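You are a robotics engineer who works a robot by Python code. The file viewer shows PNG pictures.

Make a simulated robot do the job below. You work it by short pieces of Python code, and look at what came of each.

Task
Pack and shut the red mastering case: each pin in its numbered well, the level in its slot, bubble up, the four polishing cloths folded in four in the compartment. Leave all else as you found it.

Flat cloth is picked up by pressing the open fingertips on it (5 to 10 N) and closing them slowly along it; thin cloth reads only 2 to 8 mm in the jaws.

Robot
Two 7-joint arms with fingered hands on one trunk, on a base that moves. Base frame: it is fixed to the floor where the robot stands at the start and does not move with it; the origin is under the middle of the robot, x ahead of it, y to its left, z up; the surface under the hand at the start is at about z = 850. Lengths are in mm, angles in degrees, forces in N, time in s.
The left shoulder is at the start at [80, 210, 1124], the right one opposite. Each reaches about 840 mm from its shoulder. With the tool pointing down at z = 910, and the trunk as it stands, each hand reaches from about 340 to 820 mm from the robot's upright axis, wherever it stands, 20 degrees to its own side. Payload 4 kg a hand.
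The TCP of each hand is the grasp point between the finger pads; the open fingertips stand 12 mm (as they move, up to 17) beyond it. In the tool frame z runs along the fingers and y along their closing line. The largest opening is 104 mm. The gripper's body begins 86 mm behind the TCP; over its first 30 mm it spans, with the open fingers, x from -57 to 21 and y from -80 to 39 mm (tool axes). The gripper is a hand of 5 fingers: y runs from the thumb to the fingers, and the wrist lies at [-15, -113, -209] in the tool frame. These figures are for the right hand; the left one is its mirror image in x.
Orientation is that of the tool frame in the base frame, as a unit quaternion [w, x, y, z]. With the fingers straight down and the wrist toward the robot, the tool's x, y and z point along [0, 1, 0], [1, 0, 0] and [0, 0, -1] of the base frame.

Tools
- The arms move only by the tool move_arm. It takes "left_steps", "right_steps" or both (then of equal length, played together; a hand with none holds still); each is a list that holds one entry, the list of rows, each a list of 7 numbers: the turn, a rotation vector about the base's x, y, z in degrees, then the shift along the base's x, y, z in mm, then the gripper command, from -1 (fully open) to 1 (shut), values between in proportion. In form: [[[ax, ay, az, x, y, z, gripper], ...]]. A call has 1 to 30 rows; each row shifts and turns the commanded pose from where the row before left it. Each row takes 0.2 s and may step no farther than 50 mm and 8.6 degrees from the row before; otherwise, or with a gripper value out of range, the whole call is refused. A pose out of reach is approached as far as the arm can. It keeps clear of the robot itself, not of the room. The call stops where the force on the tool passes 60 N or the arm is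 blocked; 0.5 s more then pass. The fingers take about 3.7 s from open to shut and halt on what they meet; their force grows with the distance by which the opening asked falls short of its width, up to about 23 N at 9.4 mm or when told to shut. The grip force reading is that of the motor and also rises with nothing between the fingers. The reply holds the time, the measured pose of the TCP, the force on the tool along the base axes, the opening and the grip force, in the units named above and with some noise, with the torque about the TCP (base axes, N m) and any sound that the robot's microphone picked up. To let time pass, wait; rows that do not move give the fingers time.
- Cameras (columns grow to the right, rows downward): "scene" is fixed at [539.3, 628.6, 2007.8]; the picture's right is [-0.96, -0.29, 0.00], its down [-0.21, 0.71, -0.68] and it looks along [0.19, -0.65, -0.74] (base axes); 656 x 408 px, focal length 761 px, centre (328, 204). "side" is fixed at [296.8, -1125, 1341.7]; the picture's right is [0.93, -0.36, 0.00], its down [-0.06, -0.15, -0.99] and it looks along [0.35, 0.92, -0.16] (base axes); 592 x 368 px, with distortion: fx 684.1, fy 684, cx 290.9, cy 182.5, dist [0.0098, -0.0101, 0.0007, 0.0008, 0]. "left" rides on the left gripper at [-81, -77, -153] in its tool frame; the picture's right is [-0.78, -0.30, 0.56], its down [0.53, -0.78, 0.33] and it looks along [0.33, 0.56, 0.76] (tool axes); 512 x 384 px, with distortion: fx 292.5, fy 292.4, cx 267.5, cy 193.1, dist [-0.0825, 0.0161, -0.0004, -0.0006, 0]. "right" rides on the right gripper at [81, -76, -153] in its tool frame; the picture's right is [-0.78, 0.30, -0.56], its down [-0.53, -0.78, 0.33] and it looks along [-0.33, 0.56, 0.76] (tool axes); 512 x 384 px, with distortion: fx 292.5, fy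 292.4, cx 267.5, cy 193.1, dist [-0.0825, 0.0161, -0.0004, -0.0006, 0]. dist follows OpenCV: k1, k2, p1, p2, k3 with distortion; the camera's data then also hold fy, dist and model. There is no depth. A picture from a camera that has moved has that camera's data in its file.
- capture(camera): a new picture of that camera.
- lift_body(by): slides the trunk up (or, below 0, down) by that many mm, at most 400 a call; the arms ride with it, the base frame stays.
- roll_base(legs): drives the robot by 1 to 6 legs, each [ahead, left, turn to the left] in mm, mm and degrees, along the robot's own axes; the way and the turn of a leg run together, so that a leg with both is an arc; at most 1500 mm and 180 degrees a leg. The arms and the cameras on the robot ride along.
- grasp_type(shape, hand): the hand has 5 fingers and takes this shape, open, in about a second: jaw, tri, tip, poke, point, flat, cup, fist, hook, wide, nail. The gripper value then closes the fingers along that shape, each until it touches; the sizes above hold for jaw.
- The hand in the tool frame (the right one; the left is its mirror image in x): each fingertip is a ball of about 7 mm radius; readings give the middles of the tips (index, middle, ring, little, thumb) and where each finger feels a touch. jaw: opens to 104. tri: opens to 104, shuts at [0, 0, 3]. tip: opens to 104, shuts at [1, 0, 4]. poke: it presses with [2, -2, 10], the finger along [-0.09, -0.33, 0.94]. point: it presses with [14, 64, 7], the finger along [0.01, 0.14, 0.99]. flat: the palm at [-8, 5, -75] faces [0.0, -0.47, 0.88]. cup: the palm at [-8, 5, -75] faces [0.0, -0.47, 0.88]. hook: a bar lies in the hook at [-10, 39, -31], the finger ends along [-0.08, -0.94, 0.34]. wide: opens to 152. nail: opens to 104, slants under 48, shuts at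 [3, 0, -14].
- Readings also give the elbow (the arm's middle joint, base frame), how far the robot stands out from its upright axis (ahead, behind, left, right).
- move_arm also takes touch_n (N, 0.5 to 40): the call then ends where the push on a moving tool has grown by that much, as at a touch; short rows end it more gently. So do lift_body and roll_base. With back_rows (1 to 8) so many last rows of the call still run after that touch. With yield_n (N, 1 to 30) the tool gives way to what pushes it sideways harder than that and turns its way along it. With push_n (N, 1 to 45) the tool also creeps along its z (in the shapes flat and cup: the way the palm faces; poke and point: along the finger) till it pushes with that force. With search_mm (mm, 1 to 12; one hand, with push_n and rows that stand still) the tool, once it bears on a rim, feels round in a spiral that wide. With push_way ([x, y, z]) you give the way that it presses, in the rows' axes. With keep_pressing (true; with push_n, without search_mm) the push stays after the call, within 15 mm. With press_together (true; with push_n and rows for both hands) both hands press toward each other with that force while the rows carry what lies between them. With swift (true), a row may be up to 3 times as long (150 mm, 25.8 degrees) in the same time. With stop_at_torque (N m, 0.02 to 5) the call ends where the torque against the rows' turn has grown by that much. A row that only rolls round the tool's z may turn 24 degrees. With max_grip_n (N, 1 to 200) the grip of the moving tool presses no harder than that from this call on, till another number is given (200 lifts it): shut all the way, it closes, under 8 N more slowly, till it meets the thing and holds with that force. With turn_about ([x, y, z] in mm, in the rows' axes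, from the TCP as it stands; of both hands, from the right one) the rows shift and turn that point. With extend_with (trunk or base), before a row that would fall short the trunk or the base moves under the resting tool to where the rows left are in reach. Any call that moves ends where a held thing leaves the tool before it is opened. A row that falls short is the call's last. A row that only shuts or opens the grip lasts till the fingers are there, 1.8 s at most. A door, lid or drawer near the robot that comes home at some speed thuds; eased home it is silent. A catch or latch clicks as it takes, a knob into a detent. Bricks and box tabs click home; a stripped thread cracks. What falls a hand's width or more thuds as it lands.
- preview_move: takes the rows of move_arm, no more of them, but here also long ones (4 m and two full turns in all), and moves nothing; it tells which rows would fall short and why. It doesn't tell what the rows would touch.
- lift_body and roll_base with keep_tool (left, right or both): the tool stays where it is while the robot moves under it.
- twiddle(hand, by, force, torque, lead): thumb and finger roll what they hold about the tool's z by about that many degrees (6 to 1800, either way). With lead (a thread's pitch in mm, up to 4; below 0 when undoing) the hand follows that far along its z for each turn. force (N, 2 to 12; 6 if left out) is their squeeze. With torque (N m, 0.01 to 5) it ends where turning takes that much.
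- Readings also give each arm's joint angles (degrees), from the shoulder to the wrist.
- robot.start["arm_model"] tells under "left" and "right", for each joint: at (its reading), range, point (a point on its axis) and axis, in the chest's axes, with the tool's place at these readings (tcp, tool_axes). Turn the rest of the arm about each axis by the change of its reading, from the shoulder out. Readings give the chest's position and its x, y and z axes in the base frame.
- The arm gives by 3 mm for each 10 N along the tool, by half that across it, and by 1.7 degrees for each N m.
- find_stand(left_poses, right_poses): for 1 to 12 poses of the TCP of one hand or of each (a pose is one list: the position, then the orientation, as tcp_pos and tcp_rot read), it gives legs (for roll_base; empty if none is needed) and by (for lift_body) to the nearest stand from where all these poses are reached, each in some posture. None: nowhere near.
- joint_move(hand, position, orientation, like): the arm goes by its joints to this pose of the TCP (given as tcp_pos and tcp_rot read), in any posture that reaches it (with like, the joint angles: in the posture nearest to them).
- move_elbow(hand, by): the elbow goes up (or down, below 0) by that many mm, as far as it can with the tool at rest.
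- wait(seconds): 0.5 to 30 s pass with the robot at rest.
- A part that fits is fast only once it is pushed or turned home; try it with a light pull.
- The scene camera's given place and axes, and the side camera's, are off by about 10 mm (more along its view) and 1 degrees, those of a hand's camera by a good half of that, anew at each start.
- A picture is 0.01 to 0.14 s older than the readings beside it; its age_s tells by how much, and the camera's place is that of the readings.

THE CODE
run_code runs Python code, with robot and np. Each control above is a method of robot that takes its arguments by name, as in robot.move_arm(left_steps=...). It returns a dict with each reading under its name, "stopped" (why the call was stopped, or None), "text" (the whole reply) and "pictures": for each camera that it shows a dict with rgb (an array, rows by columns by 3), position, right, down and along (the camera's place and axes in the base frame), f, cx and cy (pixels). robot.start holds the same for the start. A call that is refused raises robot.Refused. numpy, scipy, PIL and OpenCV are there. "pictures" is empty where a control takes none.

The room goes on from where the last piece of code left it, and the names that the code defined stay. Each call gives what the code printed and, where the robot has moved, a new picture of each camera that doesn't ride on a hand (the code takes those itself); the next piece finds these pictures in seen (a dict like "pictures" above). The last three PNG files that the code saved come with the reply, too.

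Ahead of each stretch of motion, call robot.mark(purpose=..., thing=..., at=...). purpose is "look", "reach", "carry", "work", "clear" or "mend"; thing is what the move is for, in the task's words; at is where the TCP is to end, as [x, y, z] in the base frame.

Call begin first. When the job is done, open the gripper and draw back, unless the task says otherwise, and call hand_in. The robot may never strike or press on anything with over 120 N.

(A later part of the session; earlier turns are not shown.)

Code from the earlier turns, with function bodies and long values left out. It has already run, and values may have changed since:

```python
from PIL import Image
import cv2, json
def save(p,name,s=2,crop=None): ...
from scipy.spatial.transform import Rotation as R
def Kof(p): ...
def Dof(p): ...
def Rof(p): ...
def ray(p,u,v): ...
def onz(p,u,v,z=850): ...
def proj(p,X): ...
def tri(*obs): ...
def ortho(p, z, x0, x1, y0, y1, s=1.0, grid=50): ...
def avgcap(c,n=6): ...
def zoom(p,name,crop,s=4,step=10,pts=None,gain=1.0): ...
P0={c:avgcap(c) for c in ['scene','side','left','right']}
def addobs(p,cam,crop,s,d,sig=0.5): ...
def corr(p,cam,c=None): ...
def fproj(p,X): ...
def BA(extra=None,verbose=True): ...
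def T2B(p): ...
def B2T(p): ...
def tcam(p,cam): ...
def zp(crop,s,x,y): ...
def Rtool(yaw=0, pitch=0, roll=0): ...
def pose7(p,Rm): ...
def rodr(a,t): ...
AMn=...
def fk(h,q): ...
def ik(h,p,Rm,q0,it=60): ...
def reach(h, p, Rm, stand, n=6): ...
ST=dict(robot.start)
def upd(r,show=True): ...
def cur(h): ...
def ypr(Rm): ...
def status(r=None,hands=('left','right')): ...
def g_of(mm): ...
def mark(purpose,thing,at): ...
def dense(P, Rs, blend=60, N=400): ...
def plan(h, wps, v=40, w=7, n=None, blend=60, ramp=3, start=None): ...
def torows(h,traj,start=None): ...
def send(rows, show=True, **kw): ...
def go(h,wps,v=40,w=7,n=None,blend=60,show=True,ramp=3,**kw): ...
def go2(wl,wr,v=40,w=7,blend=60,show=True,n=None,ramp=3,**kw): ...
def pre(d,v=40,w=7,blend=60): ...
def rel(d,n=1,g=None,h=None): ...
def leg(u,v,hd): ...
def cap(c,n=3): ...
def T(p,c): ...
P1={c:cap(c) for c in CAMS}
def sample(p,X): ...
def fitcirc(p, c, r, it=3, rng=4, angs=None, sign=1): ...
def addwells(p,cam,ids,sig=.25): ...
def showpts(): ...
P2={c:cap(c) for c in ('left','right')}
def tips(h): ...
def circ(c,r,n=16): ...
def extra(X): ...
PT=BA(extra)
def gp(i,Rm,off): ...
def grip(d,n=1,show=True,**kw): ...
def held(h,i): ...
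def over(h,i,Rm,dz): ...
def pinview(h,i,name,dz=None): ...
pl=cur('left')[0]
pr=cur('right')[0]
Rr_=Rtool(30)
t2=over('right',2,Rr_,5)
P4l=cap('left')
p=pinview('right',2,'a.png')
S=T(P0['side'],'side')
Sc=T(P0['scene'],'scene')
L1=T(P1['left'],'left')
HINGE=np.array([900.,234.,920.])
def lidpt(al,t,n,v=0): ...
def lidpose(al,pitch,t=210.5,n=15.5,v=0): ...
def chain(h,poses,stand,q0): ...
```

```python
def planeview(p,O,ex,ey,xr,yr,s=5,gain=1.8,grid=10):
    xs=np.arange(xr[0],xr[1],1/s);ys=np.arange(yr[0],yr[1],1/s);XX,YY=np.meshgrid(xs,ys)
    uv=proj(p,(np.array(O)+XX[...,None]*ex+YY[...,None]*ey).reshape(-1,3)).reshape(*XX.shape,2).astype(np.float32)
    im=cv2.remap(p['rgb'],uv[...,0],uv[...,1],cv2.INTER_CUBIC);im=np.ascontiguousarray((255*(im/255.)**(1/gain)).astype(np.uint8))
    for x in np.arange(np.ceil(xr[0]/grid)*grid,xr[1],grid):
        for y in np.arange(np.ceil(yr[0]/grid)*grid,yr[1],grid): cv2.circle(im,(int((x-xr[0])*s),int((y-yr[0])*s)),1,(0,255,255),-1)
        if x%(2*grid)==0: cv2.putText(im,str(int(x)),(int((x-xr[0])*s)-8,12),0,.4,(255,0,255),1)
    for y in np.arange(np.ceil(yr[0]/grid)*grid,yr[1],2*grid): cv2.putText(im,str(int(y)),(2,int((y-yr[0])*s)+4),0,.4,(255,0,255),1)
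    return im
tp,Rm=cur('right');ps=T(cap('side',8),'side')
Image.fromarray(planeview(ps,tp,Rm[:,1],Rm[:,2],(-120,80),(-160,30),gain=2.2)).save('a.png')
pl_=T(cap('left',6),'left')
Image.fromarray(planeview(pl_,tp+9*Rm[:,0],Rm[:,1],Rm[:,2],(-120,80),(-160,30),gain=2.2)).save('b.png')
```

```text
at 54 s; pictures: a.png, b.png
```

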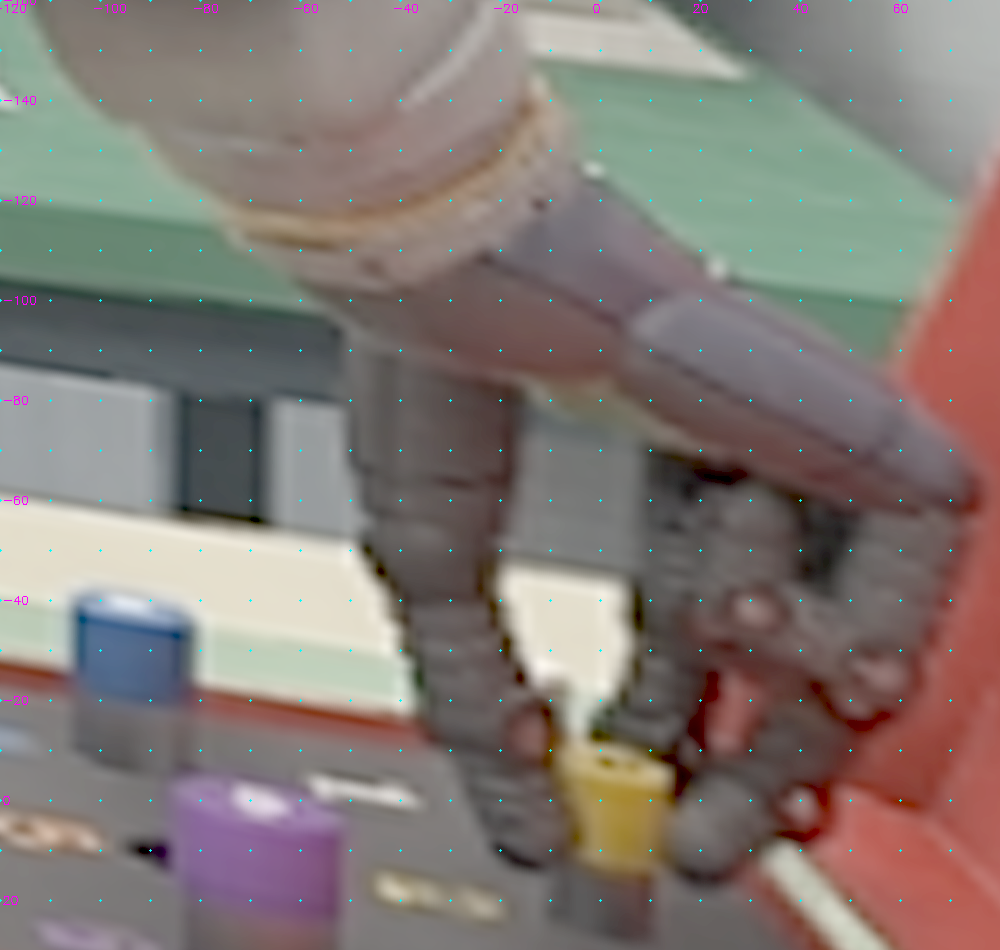

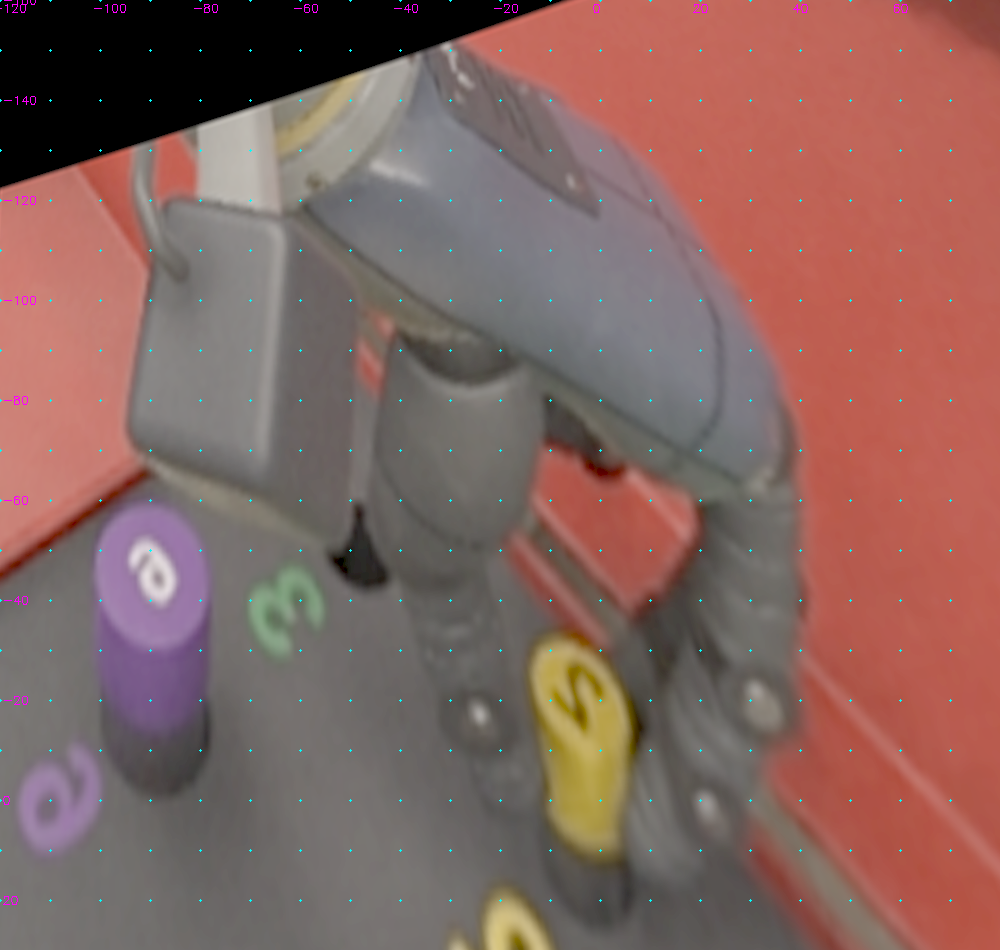

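```python
def allpost(h,p,Rm,stand,n=60,seed=0):
    Rz=R.from_euler('z',stand[2],degrees=True).as_matrix();c=np.array([stand[0],stand[1],stand[3]]);rng=np.random.default_rng(seed);rg=AMn[h]['rg'];out=[]
    for k in range(n):
        q,e=ik(h,Rz.T@(np.array(p,float)-c),Rz.T@Rm,rng.uniform(rg[:,0]*.8,rg[:,1]*.8),80)
        if e<.5: out.append((q,fk(h,q)[2][3]@Rz.T+c))
    return out
st=(320,200,20,1234)
for a,pt_ in [(109.7,0),(50,38),(12,63)]:
    print('lid',a)
    o=allpost('left',*lidpose(a,pt_),st,40)
    for q,e in sorted(o,key=lambda x:(np.sign(x[0][5]),x[0][2])): 
        if q[5]<0: print('  ',np.round(q),np.round(e))
```

```text
lid 109.7
   [ -30.  103. -120.   18.  106.  -61.   29.] [ 608.  392. 1314.]
   [-29.  99. -94.  18.  79. -65.  29.] [ 615.  400. 1286.]
   [-30.  95. -62.  18.  48. -69.  27.] [ 618.  392. 1250.]
   [-31.  93. -45.  18.  32. -71.  25.] [ 617.  380. 1234.]
   [-31.  92. -44.  18.  31. -71.  25.] [ 617.  379. 1234.]
   [-32.  92. -38.  18.  25. -72.  24.] [ 616.  374. 1228.]
   [-34.  91. -23.  18.  11. -72.  21.] [ 613.  359. 1220.]
   [-38.  90.   3.  18. -14. -72.  17.] [ 605.  330. 1215.]
   [-39.  90.  11.  18. -22. -72.  16.] [ 602.  321. 1216.]
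   [-41.  91.  24.  18. -34. -71.  14.] [ 597.  308. 1220.]
   [-41.  91.  24.  18. -34. -71.  14.] [ 596.  308. 1220.]
   [-43.  92.  37.  18. -46. -70.  12.] [ 592.  296. 1227.]
   [-43.  92.  40.  18. -49. -69.  12.] [ 590.  293. 1230.]
   [-45.  94.  56.  18. -65. -67.  11.] [ 585.  282. 1244.]
   [-46.  95.  67.  18. -76. -66.  10.] [ 581.  277. 1255.]
   [ -47.   99.   91.   18. -100.  -62.   10.] [ 575.  274. 1283.]
   [ -46.  101.  101.   18. -110.  -60.   10.] [ 574.  276. 1294.]
   [ -43.  106.  142.   18. -153.  -56.   15.] [ 576.  301. 1332.]
   [ -43.  106.  147.   18. -157.  -55.   16.] [ 577.  305. 1335.]
lid 50
   [  74.  -43. -116.  113.  -45.  -49.   -2.] [ 316.  225. 1010.]
   [  -5.  105. -112.  113.   21.  -87.  115.] [ 593.  517. 1319.]
   [  -3.   99. -107.  113.   18.  -89.  110.] [ 596.  529. 1290.]
   [  68.  -55. -104.  113.  -45.  -40.  -15.] [ 294.  183. 1057.]
   [  -1.   94. -103.  113.   14.  -90.  104.] [ 597.  538. 1260.]
   [ 66. -66. -95. 113. -41. -33. -29.] [ 282.  153. 1110.]
   [ 66. -66. -95. 113. -41. -33. -29.] [ 282.  153. 1110.]
   [ 66. -66. -95. 113. -41. -33. -29.] [ 282.  153. 1110.]
   [ -9.  40. -60. 113. -23. -86.  50.] [501. 476. 999.]
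   [ -9.  40. -60. 113. -23. -86.  50.] [500. 476. 999.]
   [-28.  29. -35. 113. -32. -79.  37.] [452. 419. 964.]
   [-39.  26. -21. 113. -34. -75.  32.] [432. 394. 957.]
   [-103.   40.   60.  113.  -45.  -52.    1.] [324. 239. 998.]
   [-104.   41.   61.  113.  -45.  -51.   -0.] [ 322.  234. 1001.]
   [-105.   42.   63.  113.  -45.  -50.   -1.] [ 319.  229. 1006.]
   [-107.   44.   65.  113.  -45.  -48.   -3.] [ 314.  221. 1013.]
   [-107.  108.  114.  113.   23.  -23. -129.] [ 316.  141. 1333.]
   [-105.  112.  118.  113.   30.  -25. -140.] [ 327.  150. 1356.]
   [ -99.  120.  127.  113.   39.  -30. -157.] [ 352.  173. 1396.]
   [ -98.  121.  128.  113.   39.  -31. -159.] [ 355.  176. 1400.]
lid 12
   [   1.   52. -128.  103.  -54. -107.  107.] [ 542.  525. 1058.]
   [  17.   36. -124.  103.  -71.  -90.   98.] [457. 549. 997.]
   [   8.  -27.  -55.  103. -140.  -28.  117.] [181. 370. 973.]
   [  47.  -64.  -46.  103.  113.  -42. -164.] [ 200.  176. 1114.]
   [  49.  -66.  -45.  103.  110.  -44. -162.] [ 207.  169. 1122.]
   [  49.  -66.  -45.  103.  109.  -45. -162.] [ 208.  168. 1124.]
   [  49.  -66.  -45.  103.  109.  -45. -162.] [ 209.  168. 1124.]
   [ -16.  -17.  -43.  103. -116.  -39.  101.] [219. 432. 951.]
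   [ -32.  -14.  -33.  103. -110.  -44.   98.] [237. 453. 946.]
   [ -66.  -11.   -5.  103. -102.  -51.   95.] [269. 482. 943.]
   [-100.  -12.   23.  103.  -96.  -58.   94.] [299. 504. 945.]
at 54 s; pictures: none, as the robot has not moved
```

```python
PITCH=lambda a: float(np.interp(a,[12,109.7],[63,0]))
for q0 in ([-29,101,-110,18,95,-62,29],[-29,99,-85,18,70,-65,29]):
    print(q0);chain('left',[lidpose(a,PITCH(a)) for a in (109.7,100,90,80,70,60,50,40,30,20,12)],st,q0)
def simdrive(h,p,Rm,s0,s1,q0):
    q=np.array(q0,float)
    for f in np.linspace(0,1,6):
        s=np.array(s0)*(1-f)+np.array(s1)*f;Rz=R.from_euler('z',s[2],degrees=True).as_matrix();c=np.array([s[0],s[1],s[3]])
        q,e=ik(h,Rz.T@(np.array(p,float)-c),Rz.T@Rm,q,150);print('   ',h[0],np.round(s),round(e,1),np.round(q),np.round(fk(h,q)[2][3]@Rz.T+c))
s0=(216,248,-.6,1234)
simdrive('left',*cur('left'),s0,st,ST['left_joint angles'])
simdrive('right',[850,-90,1010],Rtool(60),s0,st,[42,54,-52,61,56,-64,-56])
```

```text
[-29, 101, -110, 18, 95, -62, 29]
    l [ 986.  234. 1116.] [ 0. -0.  0.] err 0.1 q [ -29.  102. -110.   18.   95.  -63.   29.] elb [ 611.  397. 1304.]
    l [ 951.  234. 1128.] [0.  6.3 0. ] err 0.1 q [ -18.  110. -114.   47.   89.  -56.   50.] elb [ 597.  454. 1346.]
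    l [ 915.  234. 1134.] [ 0.  12.7  0. ] err 0.0 q [ -12.  117. -117.   67.   80.  -52.   69.] elb [ 576.  478. 1382.]
    l [ 878.  234. 1133.] [ 0.  19.2  0. ] err 0.0 q [  -9.  123. -120.   83.   68.  -51.   89.] elb [ 557.  486. 1408.]
    l [ 841.  234. 1126.] [ 0.  25.6  0. ] err 0.0 q [  -7.  124. -119.   95.   52.  -57.  105.] elb [ 553.  495. 1410.]
    l [ 806.  234. 1113.] [ 0. 32.  0.] err 0.0 q [  -9.  123. -121.  106.   40.  -67.  120.] elb [ 557.  488. 1408.]
    l [ 775.  234. 1094.] [ 0.  38.5  0. ] err 0.0 q [ -13.  119. -126.  113.   30.  -80.  130.] elb [ 573.  470. 1390.]
    l [ 746.  234. 1069.] [ 0.  44.9  0. ] err 0.2 q [ -20.  111. -133.  116.   21.  -95.  138.] elb [ 594.  441. 1356.]
    l [ 723.  234. 1041.] [ 0.  51.4  0. ] err 0.2 q [ -26.  101. -140.  115.   14. -109.  145.] elb [ 610.  406. 1308.]
    l [ 705.  234. 1008.] [ 0.  57.8  0. ] err 12.4 q [ -32.   94. -147.  111.   12. -115.  151.] elb [ 613.  372. 1275.]
    l [694. 234. 980.] [ 0. 63.  0.] err 0.0 q [  -7.   59. -131.  103.  -43. -115.  114.] elb [ 575.  498. 1094.]
[-29, 99, -85, 18, 70, -65, 29]
    l [ 986.  234. 1116.] [ 0. -0.  0.] err 0.3 q [-29.  98. -85.  18.  71. -66.  29.] elb [ 617.  400. 1276.]
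    l [ 951.  234. 1128.] [0.  6.3 0. ] err 0.1 q [-16.  99. -88.  47.  65. -67.  48.] elb [ 613.  468. 1284.]
    l [ 915.  234. 1134.] [ 0.  12.7  0. ] err 0.0 q [ -8. 101. -90.  67.  58. -67.  62.] elb [ 603.  506. 1293.]
    l [ 878.  234. 1133.] [ 0.  19.2  0. ] err 0.2 q [ -3. 102. -92.  83.  49. -69.  76.] elb [ 594.  529. 1300.]
    l [ 841.  234. 1126.] [ 0.  25.6  0. ] err 0.2 q [ -0. 103. -95.  96.  39. -74.  88.] elb [ 588.  541. 1302.]
    l [ 806.  234. 1113.] [ 0. 32.  0.] err 0.2 q [  -0.  101. -100.  106.   28.  -80.  100.] elb [ 589.  542. 1297.]
    l [ 775.  234. 1094.] [ 0.  38.5  0. ] err 0.2 q [  -3.   98. -107.  113.   16.  -89.  109.] elb [ 597.  531. 1282.]
    l [ 746.  234. 1069.] [ 0.  44.9  0. ] err 0.2 q [  -7.   93. -116.  116.    4. -100.  117.] elb [ 607.  509. 1259.]
    l [ 723.  234. 1041.] [ 0.  51.4  0. ] err 0.2 q [ -12.   86. -126.  115.   -6. -110.  123.] elb [ 615.  480. 1227.]
    l [ 705.  234. 1008.] [ 0.  57.8  0. ] err 0.2 q [  -9.   70. -128.  110.  -29. -114.  116.] elb [ 598.  493. 1142.]
    l [694. 234. 980.] [ 0. 63.  0.] err 0.0 q [  -7.   60. -131.  103.  -43. -115.  115.] elb [ 576.  497. 1095.]
    l [ 216.  248.   -1. 1234.] 0.1 [-28.  94.  77.  94. -58. -98. -79.] [ 547.  296. 1253.]
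    l [ 237.  238.    4. 1234.] 0.0 [-32.  94.  76.  95. -58. -99. -80.] [ 554.  294. 1252.]
    l [ 258.  229.    8. 1234.] 0.0 [ -35.   94.   76.   95.  -58. -100.  -81.] [ 562.  292. 1252.]
    l [ 278.  219.   12. 1234.] 0.0 [ -38.   94.   76.   96.  -58. -101.  -82.] [ 569.  290. 1251.]
    l [ 299.  210.   16. 1234.] 0.0 [ -41.   94.   76.   96.  -58. -102.  -84.] [ 578.  288. 1250.]
    l [ 320.  200.   20. 1234.] 0.0 [ -44.   94.   76.   97.  -57. -103.  -85.] [ 586.  286. 1250.]
    r [ 216.  248.   -1. 1234.] 0.0 [ 35.  77. -44.  32.  78. -89. -71.] [ 518. -140. 1152.]
    r [ 237.  238.    4. 1234.] 0.2 [ 45.  70. -44.  48.  77. -91. -64.] [ 524. -162. 1121.]
    r [ 258.  229.    8. 1234.] 0.1 [ 55.  65. -44.  60.  76. -94. -60.] [ 532. -174. 1097.]
    r [ 278.  219.   12. 1234.] 0.1 [ 64.  61. -44.  70.  76. -97. -56.] [ 542. -180. 1077.]
    r [ 299.  210.   16. 1234.] 0.0 [  73.   57.  -43.   79.   75. -101.  -54.] [ 553. -181. 1058.]
    r [ 320.  200.   20. 1234.] 0.0 [  81.   53.  -43.   86.   75. -104.  -53.] [ 564. -178. 1042.]
at 54 s; pictures: none, as the robot has not moved
```

```python
pr=cur('right')[0]
mark('clear','pin 2',[860,-80,1010])
grip({'right':g_of(27)},show=False)
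r=go('right',[(np.r_[pr[:2],1005],None,34),([845,120,1012],Rtool(42)),([860,-80,1010],Rtool(65))],v=40,blend=45,show=False)
gpos,gR=lidpose(109.7,0);ppos=gpos+[2,0,42]
mark('reach','lid of the case',ppos)
r=upd(robot.roll_base(legs=[leg(327,190,17)],keep_tool='both'))
```

```text
t 62.8 base [329.5 193.4] 17.1 chest z 1233.2
  l [ 750.6  519.6 1110.2] [-20.1   0.2   0.3] F [1.  0.7 0.4] gap 40.2 gf 0.1 elb [ 610.  282. 1251.] q [-40, 94, 75, 101, -59, -106, -89]
  r [ 860.   -77.8 1009. ] [65.3  0.1  0.3] F [ 0.6 -1.   0.3] gap 30.6 gf 0.0 elb [ 581. -186. 1043.] q [74, 53, -43, 86, 76, -105, -54]
at 63 s; pictures: scene, side
```

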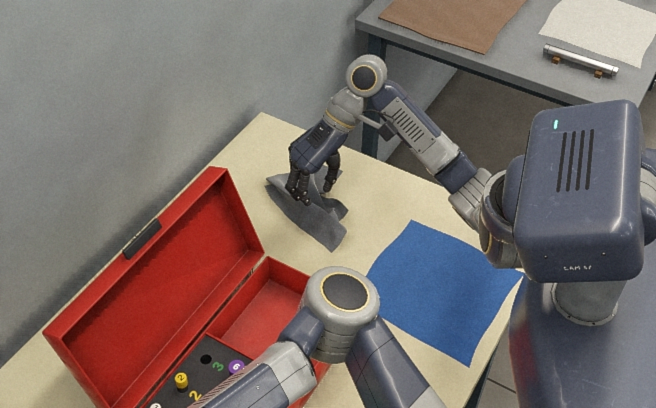

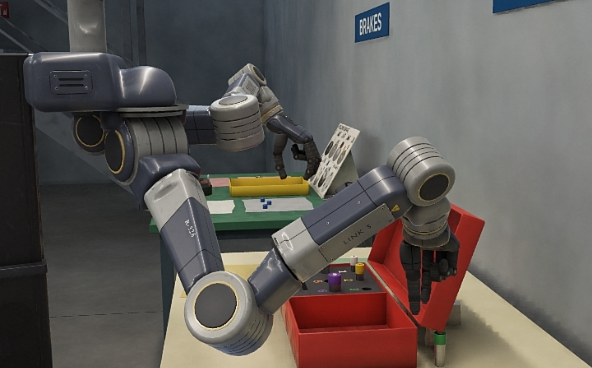

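```python
def stand():
    x=ST['robot x, y, heading'];c=B2T(ST['chest position']);return (c[0],c[1],x[2]+14.6,c[2])
def toq(h,p,Rm,q0,s=None):
    s=stand() if s is None else s;Rz=R.from_euler('z',s[2],degrees=True).as_matrix();c=np.array([s[0],s[1],s[3]]);return ik(h,Rz.T@(np.array(p,float)-c),Rz.T@Rm,q0,200)
def simjoint(h,q1):
    s=stand();Rz=R.from_euler('z',s[2],degrees=True).as_matrix();c=np.array([s[0],s[1],s[3]]);q0=np.array(ST[h+'_joint angles'])
    for f in np.linspace(0,1,9):
        p,Rm,pts,_=fk(h,q0*(1-f)+np.array(q1)*f);print('  ',np.round(Rz@p+c),ypr(Rz@Rm),'elb',np.round(Rz@pts[3]+c))
jp=np.array([935,250,1185.]);jR=Rtool(0,8)
q,e=toq('left',jp,jR,[-15,100,-85,50,62,-68,48]);print(q,e);simjoint('left',q)
```

```text
[ -4.1 104.5 -81.9  61.1  64.8 -74.5  50.7] 0.1635497618984122
   [ 748.  519. 1113.] [-20.1   0.5   0.4] elb [ 610.  281. 1251.]
   [ 810.  552. 1253.] [-11.6  18.3  12.1] elb [ 621.  305. 1252.]
   [ 836.  526. 1393.] [-13.2  35.1  20.7] elb [ 631.  332. 1254.]
   [ 843.  448. 1492.] [-23.3  45.7  29.4] elb [ 637.  361. 1258.]
   [ 849.  344. 1525.] [-34.8  47.5  34.8] elb [ 641.  392. 1264.]
   [ 864.  251. 1488.] [-38.3  42.4  31.2] elb [ 641.  422. 1272.]
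   [ 888.  198. 1401.] [-32.2  33.1  20.6] elb [ 638.  451. 1282.]
   [ 914.  199. 1291.] [-18.9  21.    8.9] elb [ 631.  478. 1294.]
   [ 935.  250. 1185.] [ 0.  8. -0.] elb [ 622.  502. 1307.]
at 63 s; pictures: none, as the robot has not moved
```

```python
mid=np.array([955,330,1185.]);midR=Rtool(-5,3)
qa=np.array(ST['left_joint angles']);p0,R0_=cur('left')
for f in np.linspace(0,1,8)[1:]:
    qa,e=toq('left',p0*(1-f)+mid*f,Rtool(-20+15*f,3*f),qa)
print(qa,e)
jp=np.array([985,236,1175.]);jR=Rtool(0,2)
q,e=toq('left',jp,jR,[-25,100,-85,30,70,-68,30]);print(q,e)
sv=ST['left_joint angles'];ST['left_joint angles']=qa;simjoint('left',q);ST['left_joint angles']=sv
pre({'left':[(mid,midR,34)]})
```

```text
[-50.1  97.9  67.1  53.8 -66.  -76.7 -24.3] 0.058389675759261794
[-18.5 103.7 -83.9  31.6  70.6 -72.3  34.6] 0.22890241855074694
   [ 955.  330. 1185.] [-5.  3.  0.] elb [ 583.  239. 1267.]
   [ 982.  316. 1289.] [-3.9 17.3 -1.4] elb [ 597.  259. 1266.]
   [ 986.  281. 1367.] [-6.6 27.5 -1.4] elb [ 609.  282. 1266.]
   [ 979.  233. 1407.] [-11.8  32.5   0.4] elb [ 620.  306. 1267.]
   [ 971.  187. 1405.] [-17.   32.1   2.5] elb [ 629.  332. 1271.]
   [ 968.  158. 1367.] [-19.1  27.2   3.4] elb [ 634.  358. 1277.]
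   [ 972.  155. 1307.] [-17.   19.5   2.7] elb [ 637.  384. 1284.]
   [ 978.  183. 1238.] [-10.5  10.6   1.2] elb [ 637.  408. 1294.]
   [ 985.  236. 1175.] [ 0.  2. -0.] elb [ 635.  430. 1303.]
11 rows: every row is in reach
left fingertips at the last pose, as now bent (base frame): [[1030.0, 62.0, 1182.0], [1036.0, 79.0, 1182.0], [1006.0, 107.0, 1239.0], [1008.0, 118.0, 1246.0], [981.0, 89.0, 1180.0]]
at 63 s; pictures: scene, side
```

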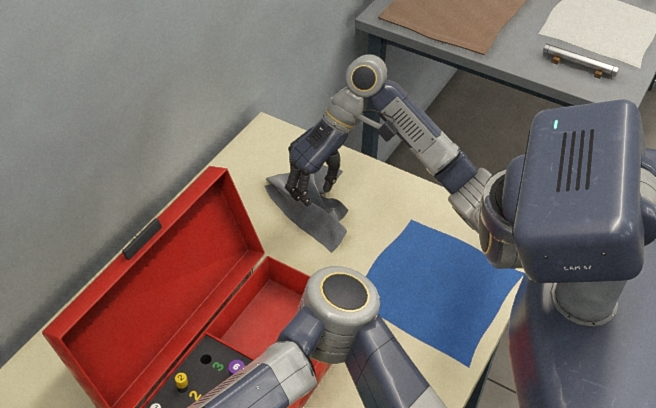

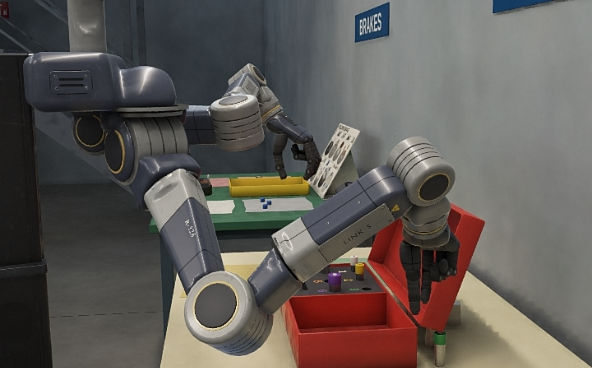

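```python
ppos=gpos+[0,0,38]
r=go('left',[([890,380,1190],Rtool(-8,0),34),(ppos+[0,0,35],gR),(ppos,)],v=36,blend=60)
p=cap('left');Q=T(p,'left')
tabpts=[lidpt(109.7,t,n,v) for t,n in((220.3,12.8),(220.3,18.3),(203,12.8)) for v in(-39.5,39.5)]
zoom(p,'a.png',(170,130,420,350),s=4,pts=np.vstack([proj(Q,tabpts),proj(Q,tips('left')[[0,1,4]])]),gain=1.5);Ptab=p
pre({'left':[(gpos,gR)]+[lidpose(a,PITCH(a)) for a in np.linspace(109.7,12,12)[1:]]},v=30,w=5,blend=20)
```

```text
> left joints allow a turn about the tool's z of: [50.0, -30.0]
t 66.8 base [329.4 193.5] 17.1 chest z 1234.8
  l [ 984.7  235.7 1154.1] [ 0.1 -0.   0. ] F [-0.1 -0.   0.6] gap 35.2 gf 0.1 elb [ 587.  244. 1257.] q [-49, 96, 62, 32, -70, -73, 2]
  r [ 859.9  -78.3 1009. ] [65.3  0.1  0.4] F [ 0.8  0.1 -1.1] gap 30.6 gf 0.0 elb [ 580. -186. 1044.] q [74, 53, -43, 86, 76, -105, -54]
17 rows: every row is in reach
left fingertips at the last pose, as now bent (base frame): [[743.0, 40.0, 1000.0], [747.0, 56.0, 1000.0], [687.0, 88.0, 999.0], [684.0, 101.0, 1001.0], [723.0, 53.0, 957.0]]
at 67 s; pictures: scene, side, a.png
```

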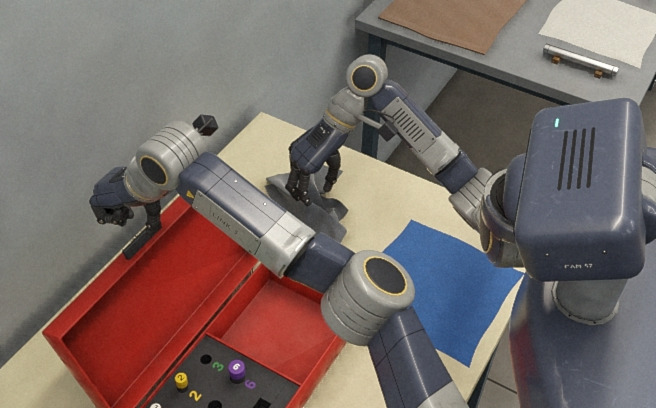

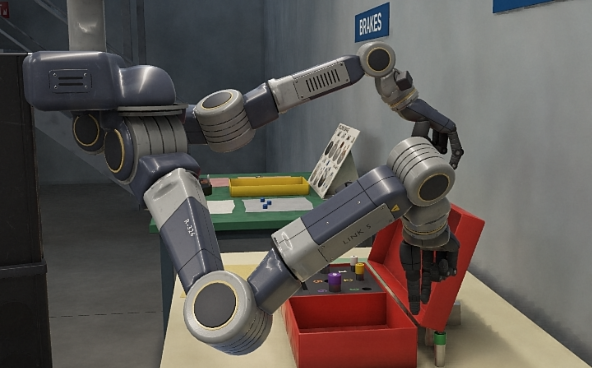

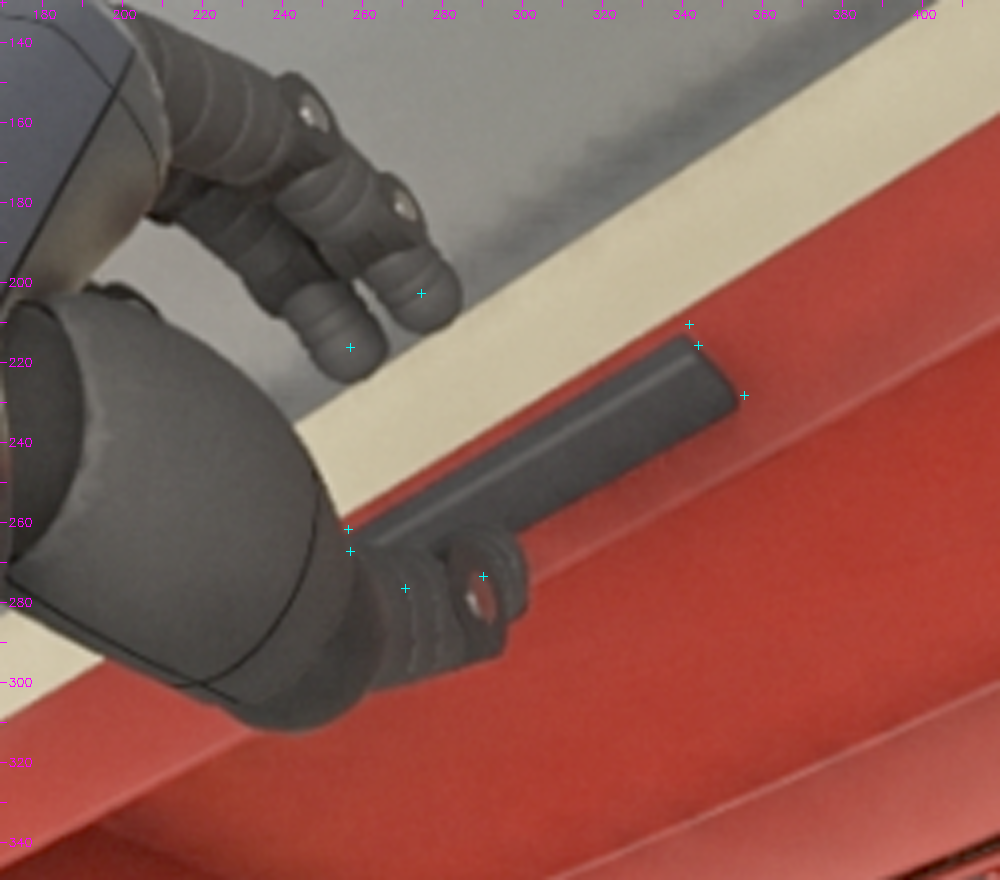

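```python
TT=213.6
gpos,gR=lidpose(109.7,0,TT);gpos=gpos+[-.7,0,.3]
mark('reach','lid of the case',gpos)
r=go('left',[(gpos,gR,24)],v=12,show=False)
r=grip({'left':1.},max_grip_n=10)
def lidarc(a0,a1,v=26,w=5,**kw):
    al=np.linspace(a0,a1,max(3,int(abs(a1-a0)/5)+1))[1:]
    return go('left',[lidpose(a,PITCH(a),TT) for a in al],v=v,w=w,blend=9,**kw)
p=cap('left');zoom(p,'a.png',(170,130,420,350),s=4,gain=1.5)
```

```text
> left_touch: [[-9.0, 5.0, 2.6], [9.3, 5.0, 2.3], -, -, [4.7, -18.2, 11.4]]
  > left joints allow a turn about the tool's z of: [50.0, -30.0]
t 69.9 base [329.4 193.5] 17.1 chest z 1234.2
  l [ 985.7  233.7 1122.2] [ 0.1 -0.2 -0.1] F [ 1.3 -0.6  7.1] gap 4.6 gf 9.8 elb [ 584.  239. 1242.] q [-50, 93, 65, 34, -71, -70, 2]
  r [ 859.7  -78.4 1009. ] [65.3  0.1  0.3] F [ 0.3  0.2 -0.6] gap 30.6 gf 0.1 elb [ 581. -186. 1043.] q [74, 53, -43, 86, 76, -105, -54]
at 70 s; pictures: scene, side, a.png
```

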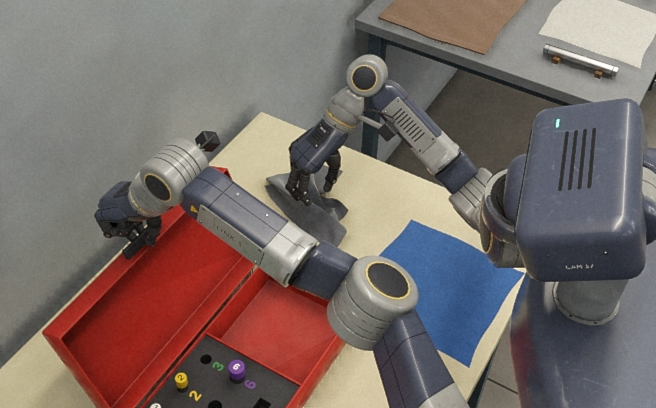

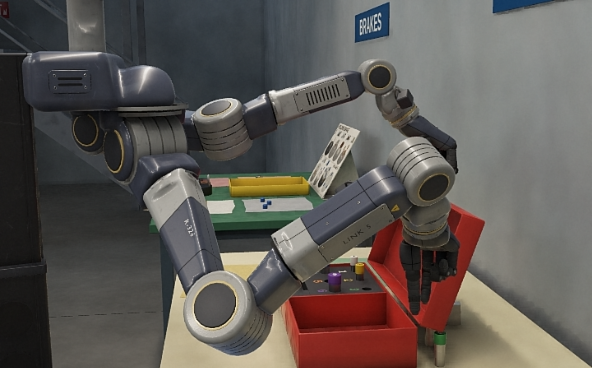

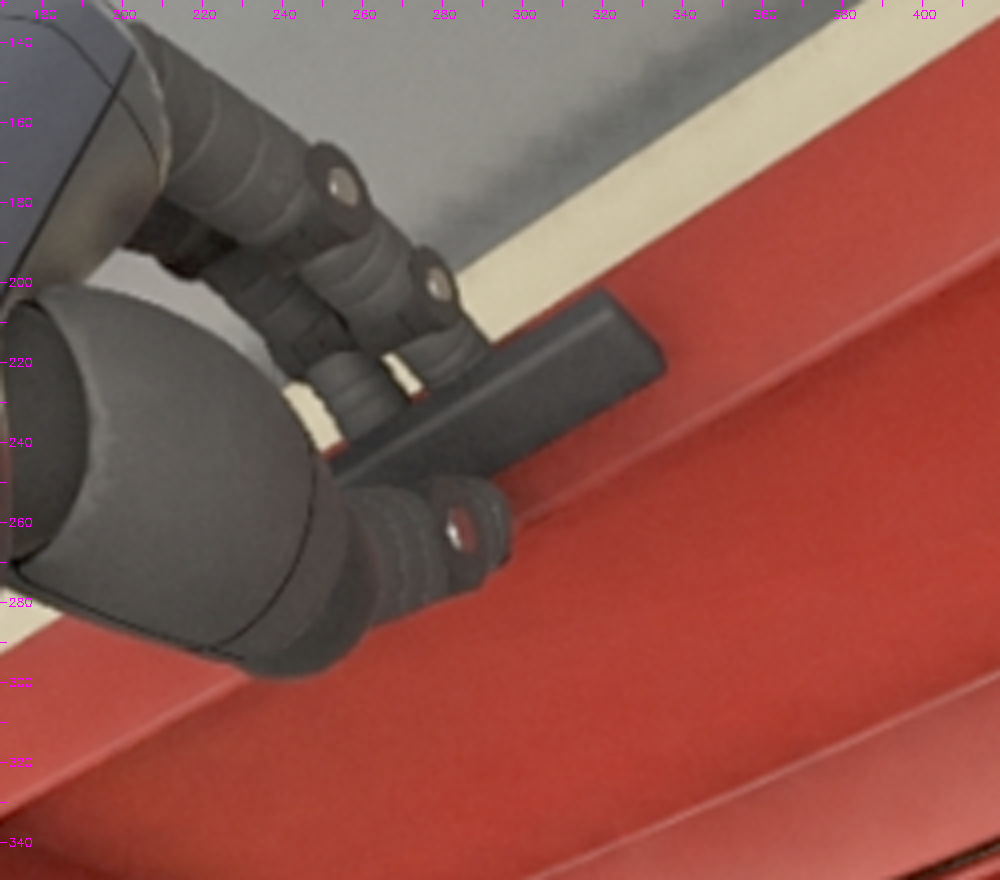

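```python
def lidarc(a0,a1,v=26,w=5,start=None,**kw):
    al=np.linspace(a0,a1,max(3,int(abs(a1-a0)/5)+1))[1:]
    s=lidpose(a0,PITCH(a0),TT) if start is None else start
    return send({'left':torows('left',plan('left',[lidpose(a,PITCH(a),TT) for a in al],v,w,None,9,3,s),s)},**kw)
mark('work','lid of the case',lidpose(12,63,TT)[0])
r=lidarc(109.7,65,start=(gpos,gR))
print(lidpose(65,PITCH(65),TT)[0])
p=cap('left');zoom(p,'a.png',(170,130,420,350),s=4,gain=1.5)
```

```text
> left_touch: [[-7.6, 2.2, 4.3], [8.9, 2.2, 3.1], -, -, [-0.1, -5.4, 2.8]]
  > left joints allow a turn about the tool's z of: [150.0, -140.0]
t 72.4 base [329.4 193.5] 17.1 chest z 1232.3
  l [ 821.2  233.2 1124.3] [-0.  29.   0.2] F [-0.4 -2.4  2.9] gap 5.3 gf 10.2 elb [ 375.  145. 1111.] q [-96, 68, 67, 107, -51, -55, -21]
  r [ 859.5  -78.7 1009.1] [65.3  0.2  0.4] F [ 0.2  0.3 -1.7] gap 30.6 gf 0.1 elb [ 582. -186. 1043.] q [74, 54, -43, 86, 76, -105, -54]
[ 822.2  234.  1122.9]
at 72 s; pictures: scene, side, a.png
```

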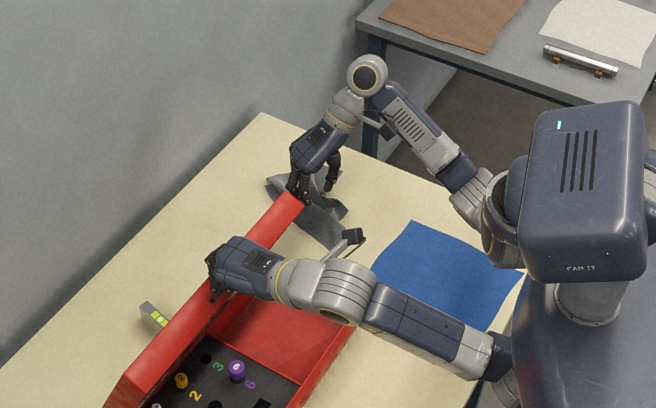

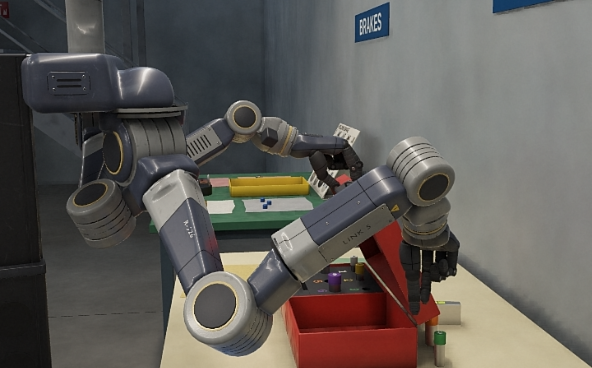

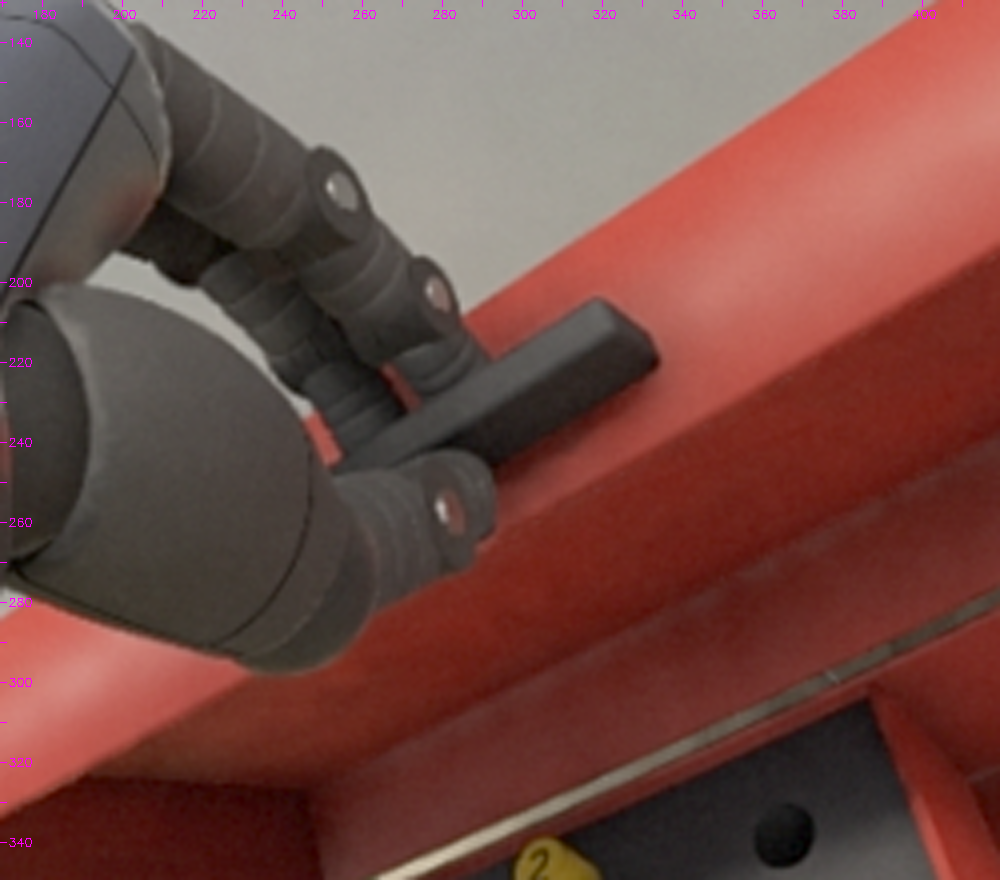

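```python
al=np.linspace(65,12,12)[1:];s=lidpose(65,PITCH(65),TT)
rows=torows('left',plan('left',[lidpose(a,PITCH(a),TT) for a in al],20,4,None,9,3,s),s)
t=robot.preview_move(left_steps=[rows])['text'];print(len(rows),t)
if t.startswith('every row'):
    r=send({'left':rows})
    print(lidpose(12,PITCH(12),TT)[0])
    p=cap('left');zoom(p,'a.png',(170,130,420,350),s=4,gain=1.5)
```

```text
13 every row is in reach
left fingertips at the last pose, as now bent (base frame): [[733.0, 43.0, 985.0], [736.0, 59.0, 986.0], [676.0, 92.0, 1007.0], [674.0, 104.0, 1009.0], [725.0, 53.0, 969.0]]
  > left_touch: [[-5.7, 2.9, 6.4], [9.8, -0.1, 4.3], -, -, [-0.1, -8.9, 0.9]]
  > left joints allow a turn about the tool's z of: [60.0, -140.0]
t 75.4 base [329.4 193.5] 17.1 chest z 1232.9
  l [690.8 232.9 981.4] [-0.2 63.2 -0.1] F [ 1.9 -3.6 -1.8] gap 4.6 gf 9.4 elb [315. 517. 950.] q [-94, -16, 15, 106, -97, -63, 95]
  r [ 859.9  -78.3 1008.7] [65.3  0.2  0.4] F [-0.1 -0.1 -1.2] gap 30.6 gf 0.1 elb [ 582. -185. 1043.] q [74, 54, -43, 86, 76, -105, -54]
[691.4 234.  981. ]
at 75 s; pictures: scene, side, a.png
```

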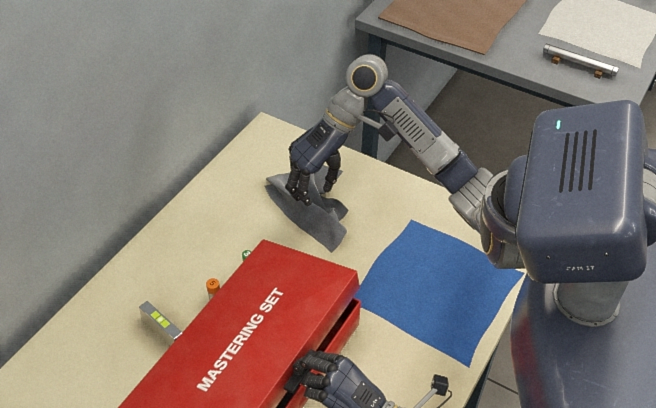

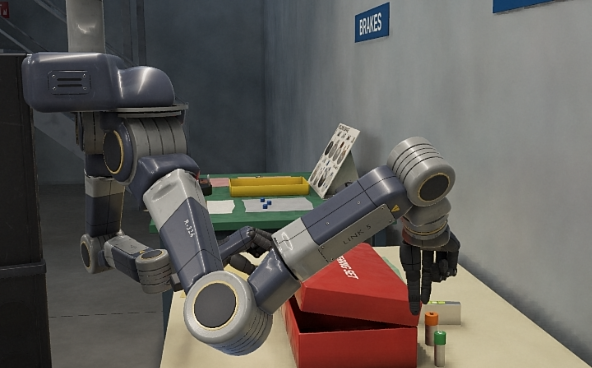

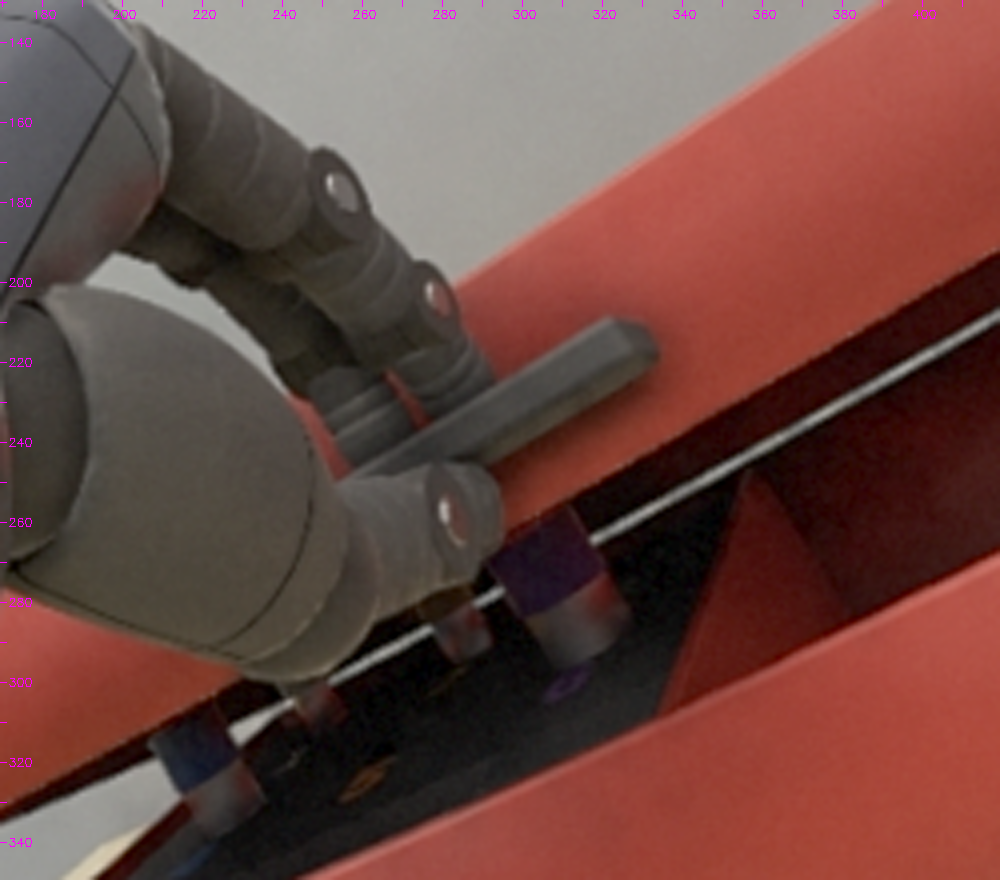

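```python
P5={c:cap(c,6) for c in ('scene','side','right')}
zoom(P5['scene'],'a.png',(125,235,275,355),s=8,gain=1.2)
zoom(P5['side'],'b.png',(405,285,475,368),s=11,step=5,gain=1.3)
save(P5['right'],'c.png')
```

```text
at 75 s; pictures: a.png, b.png, c.png
```

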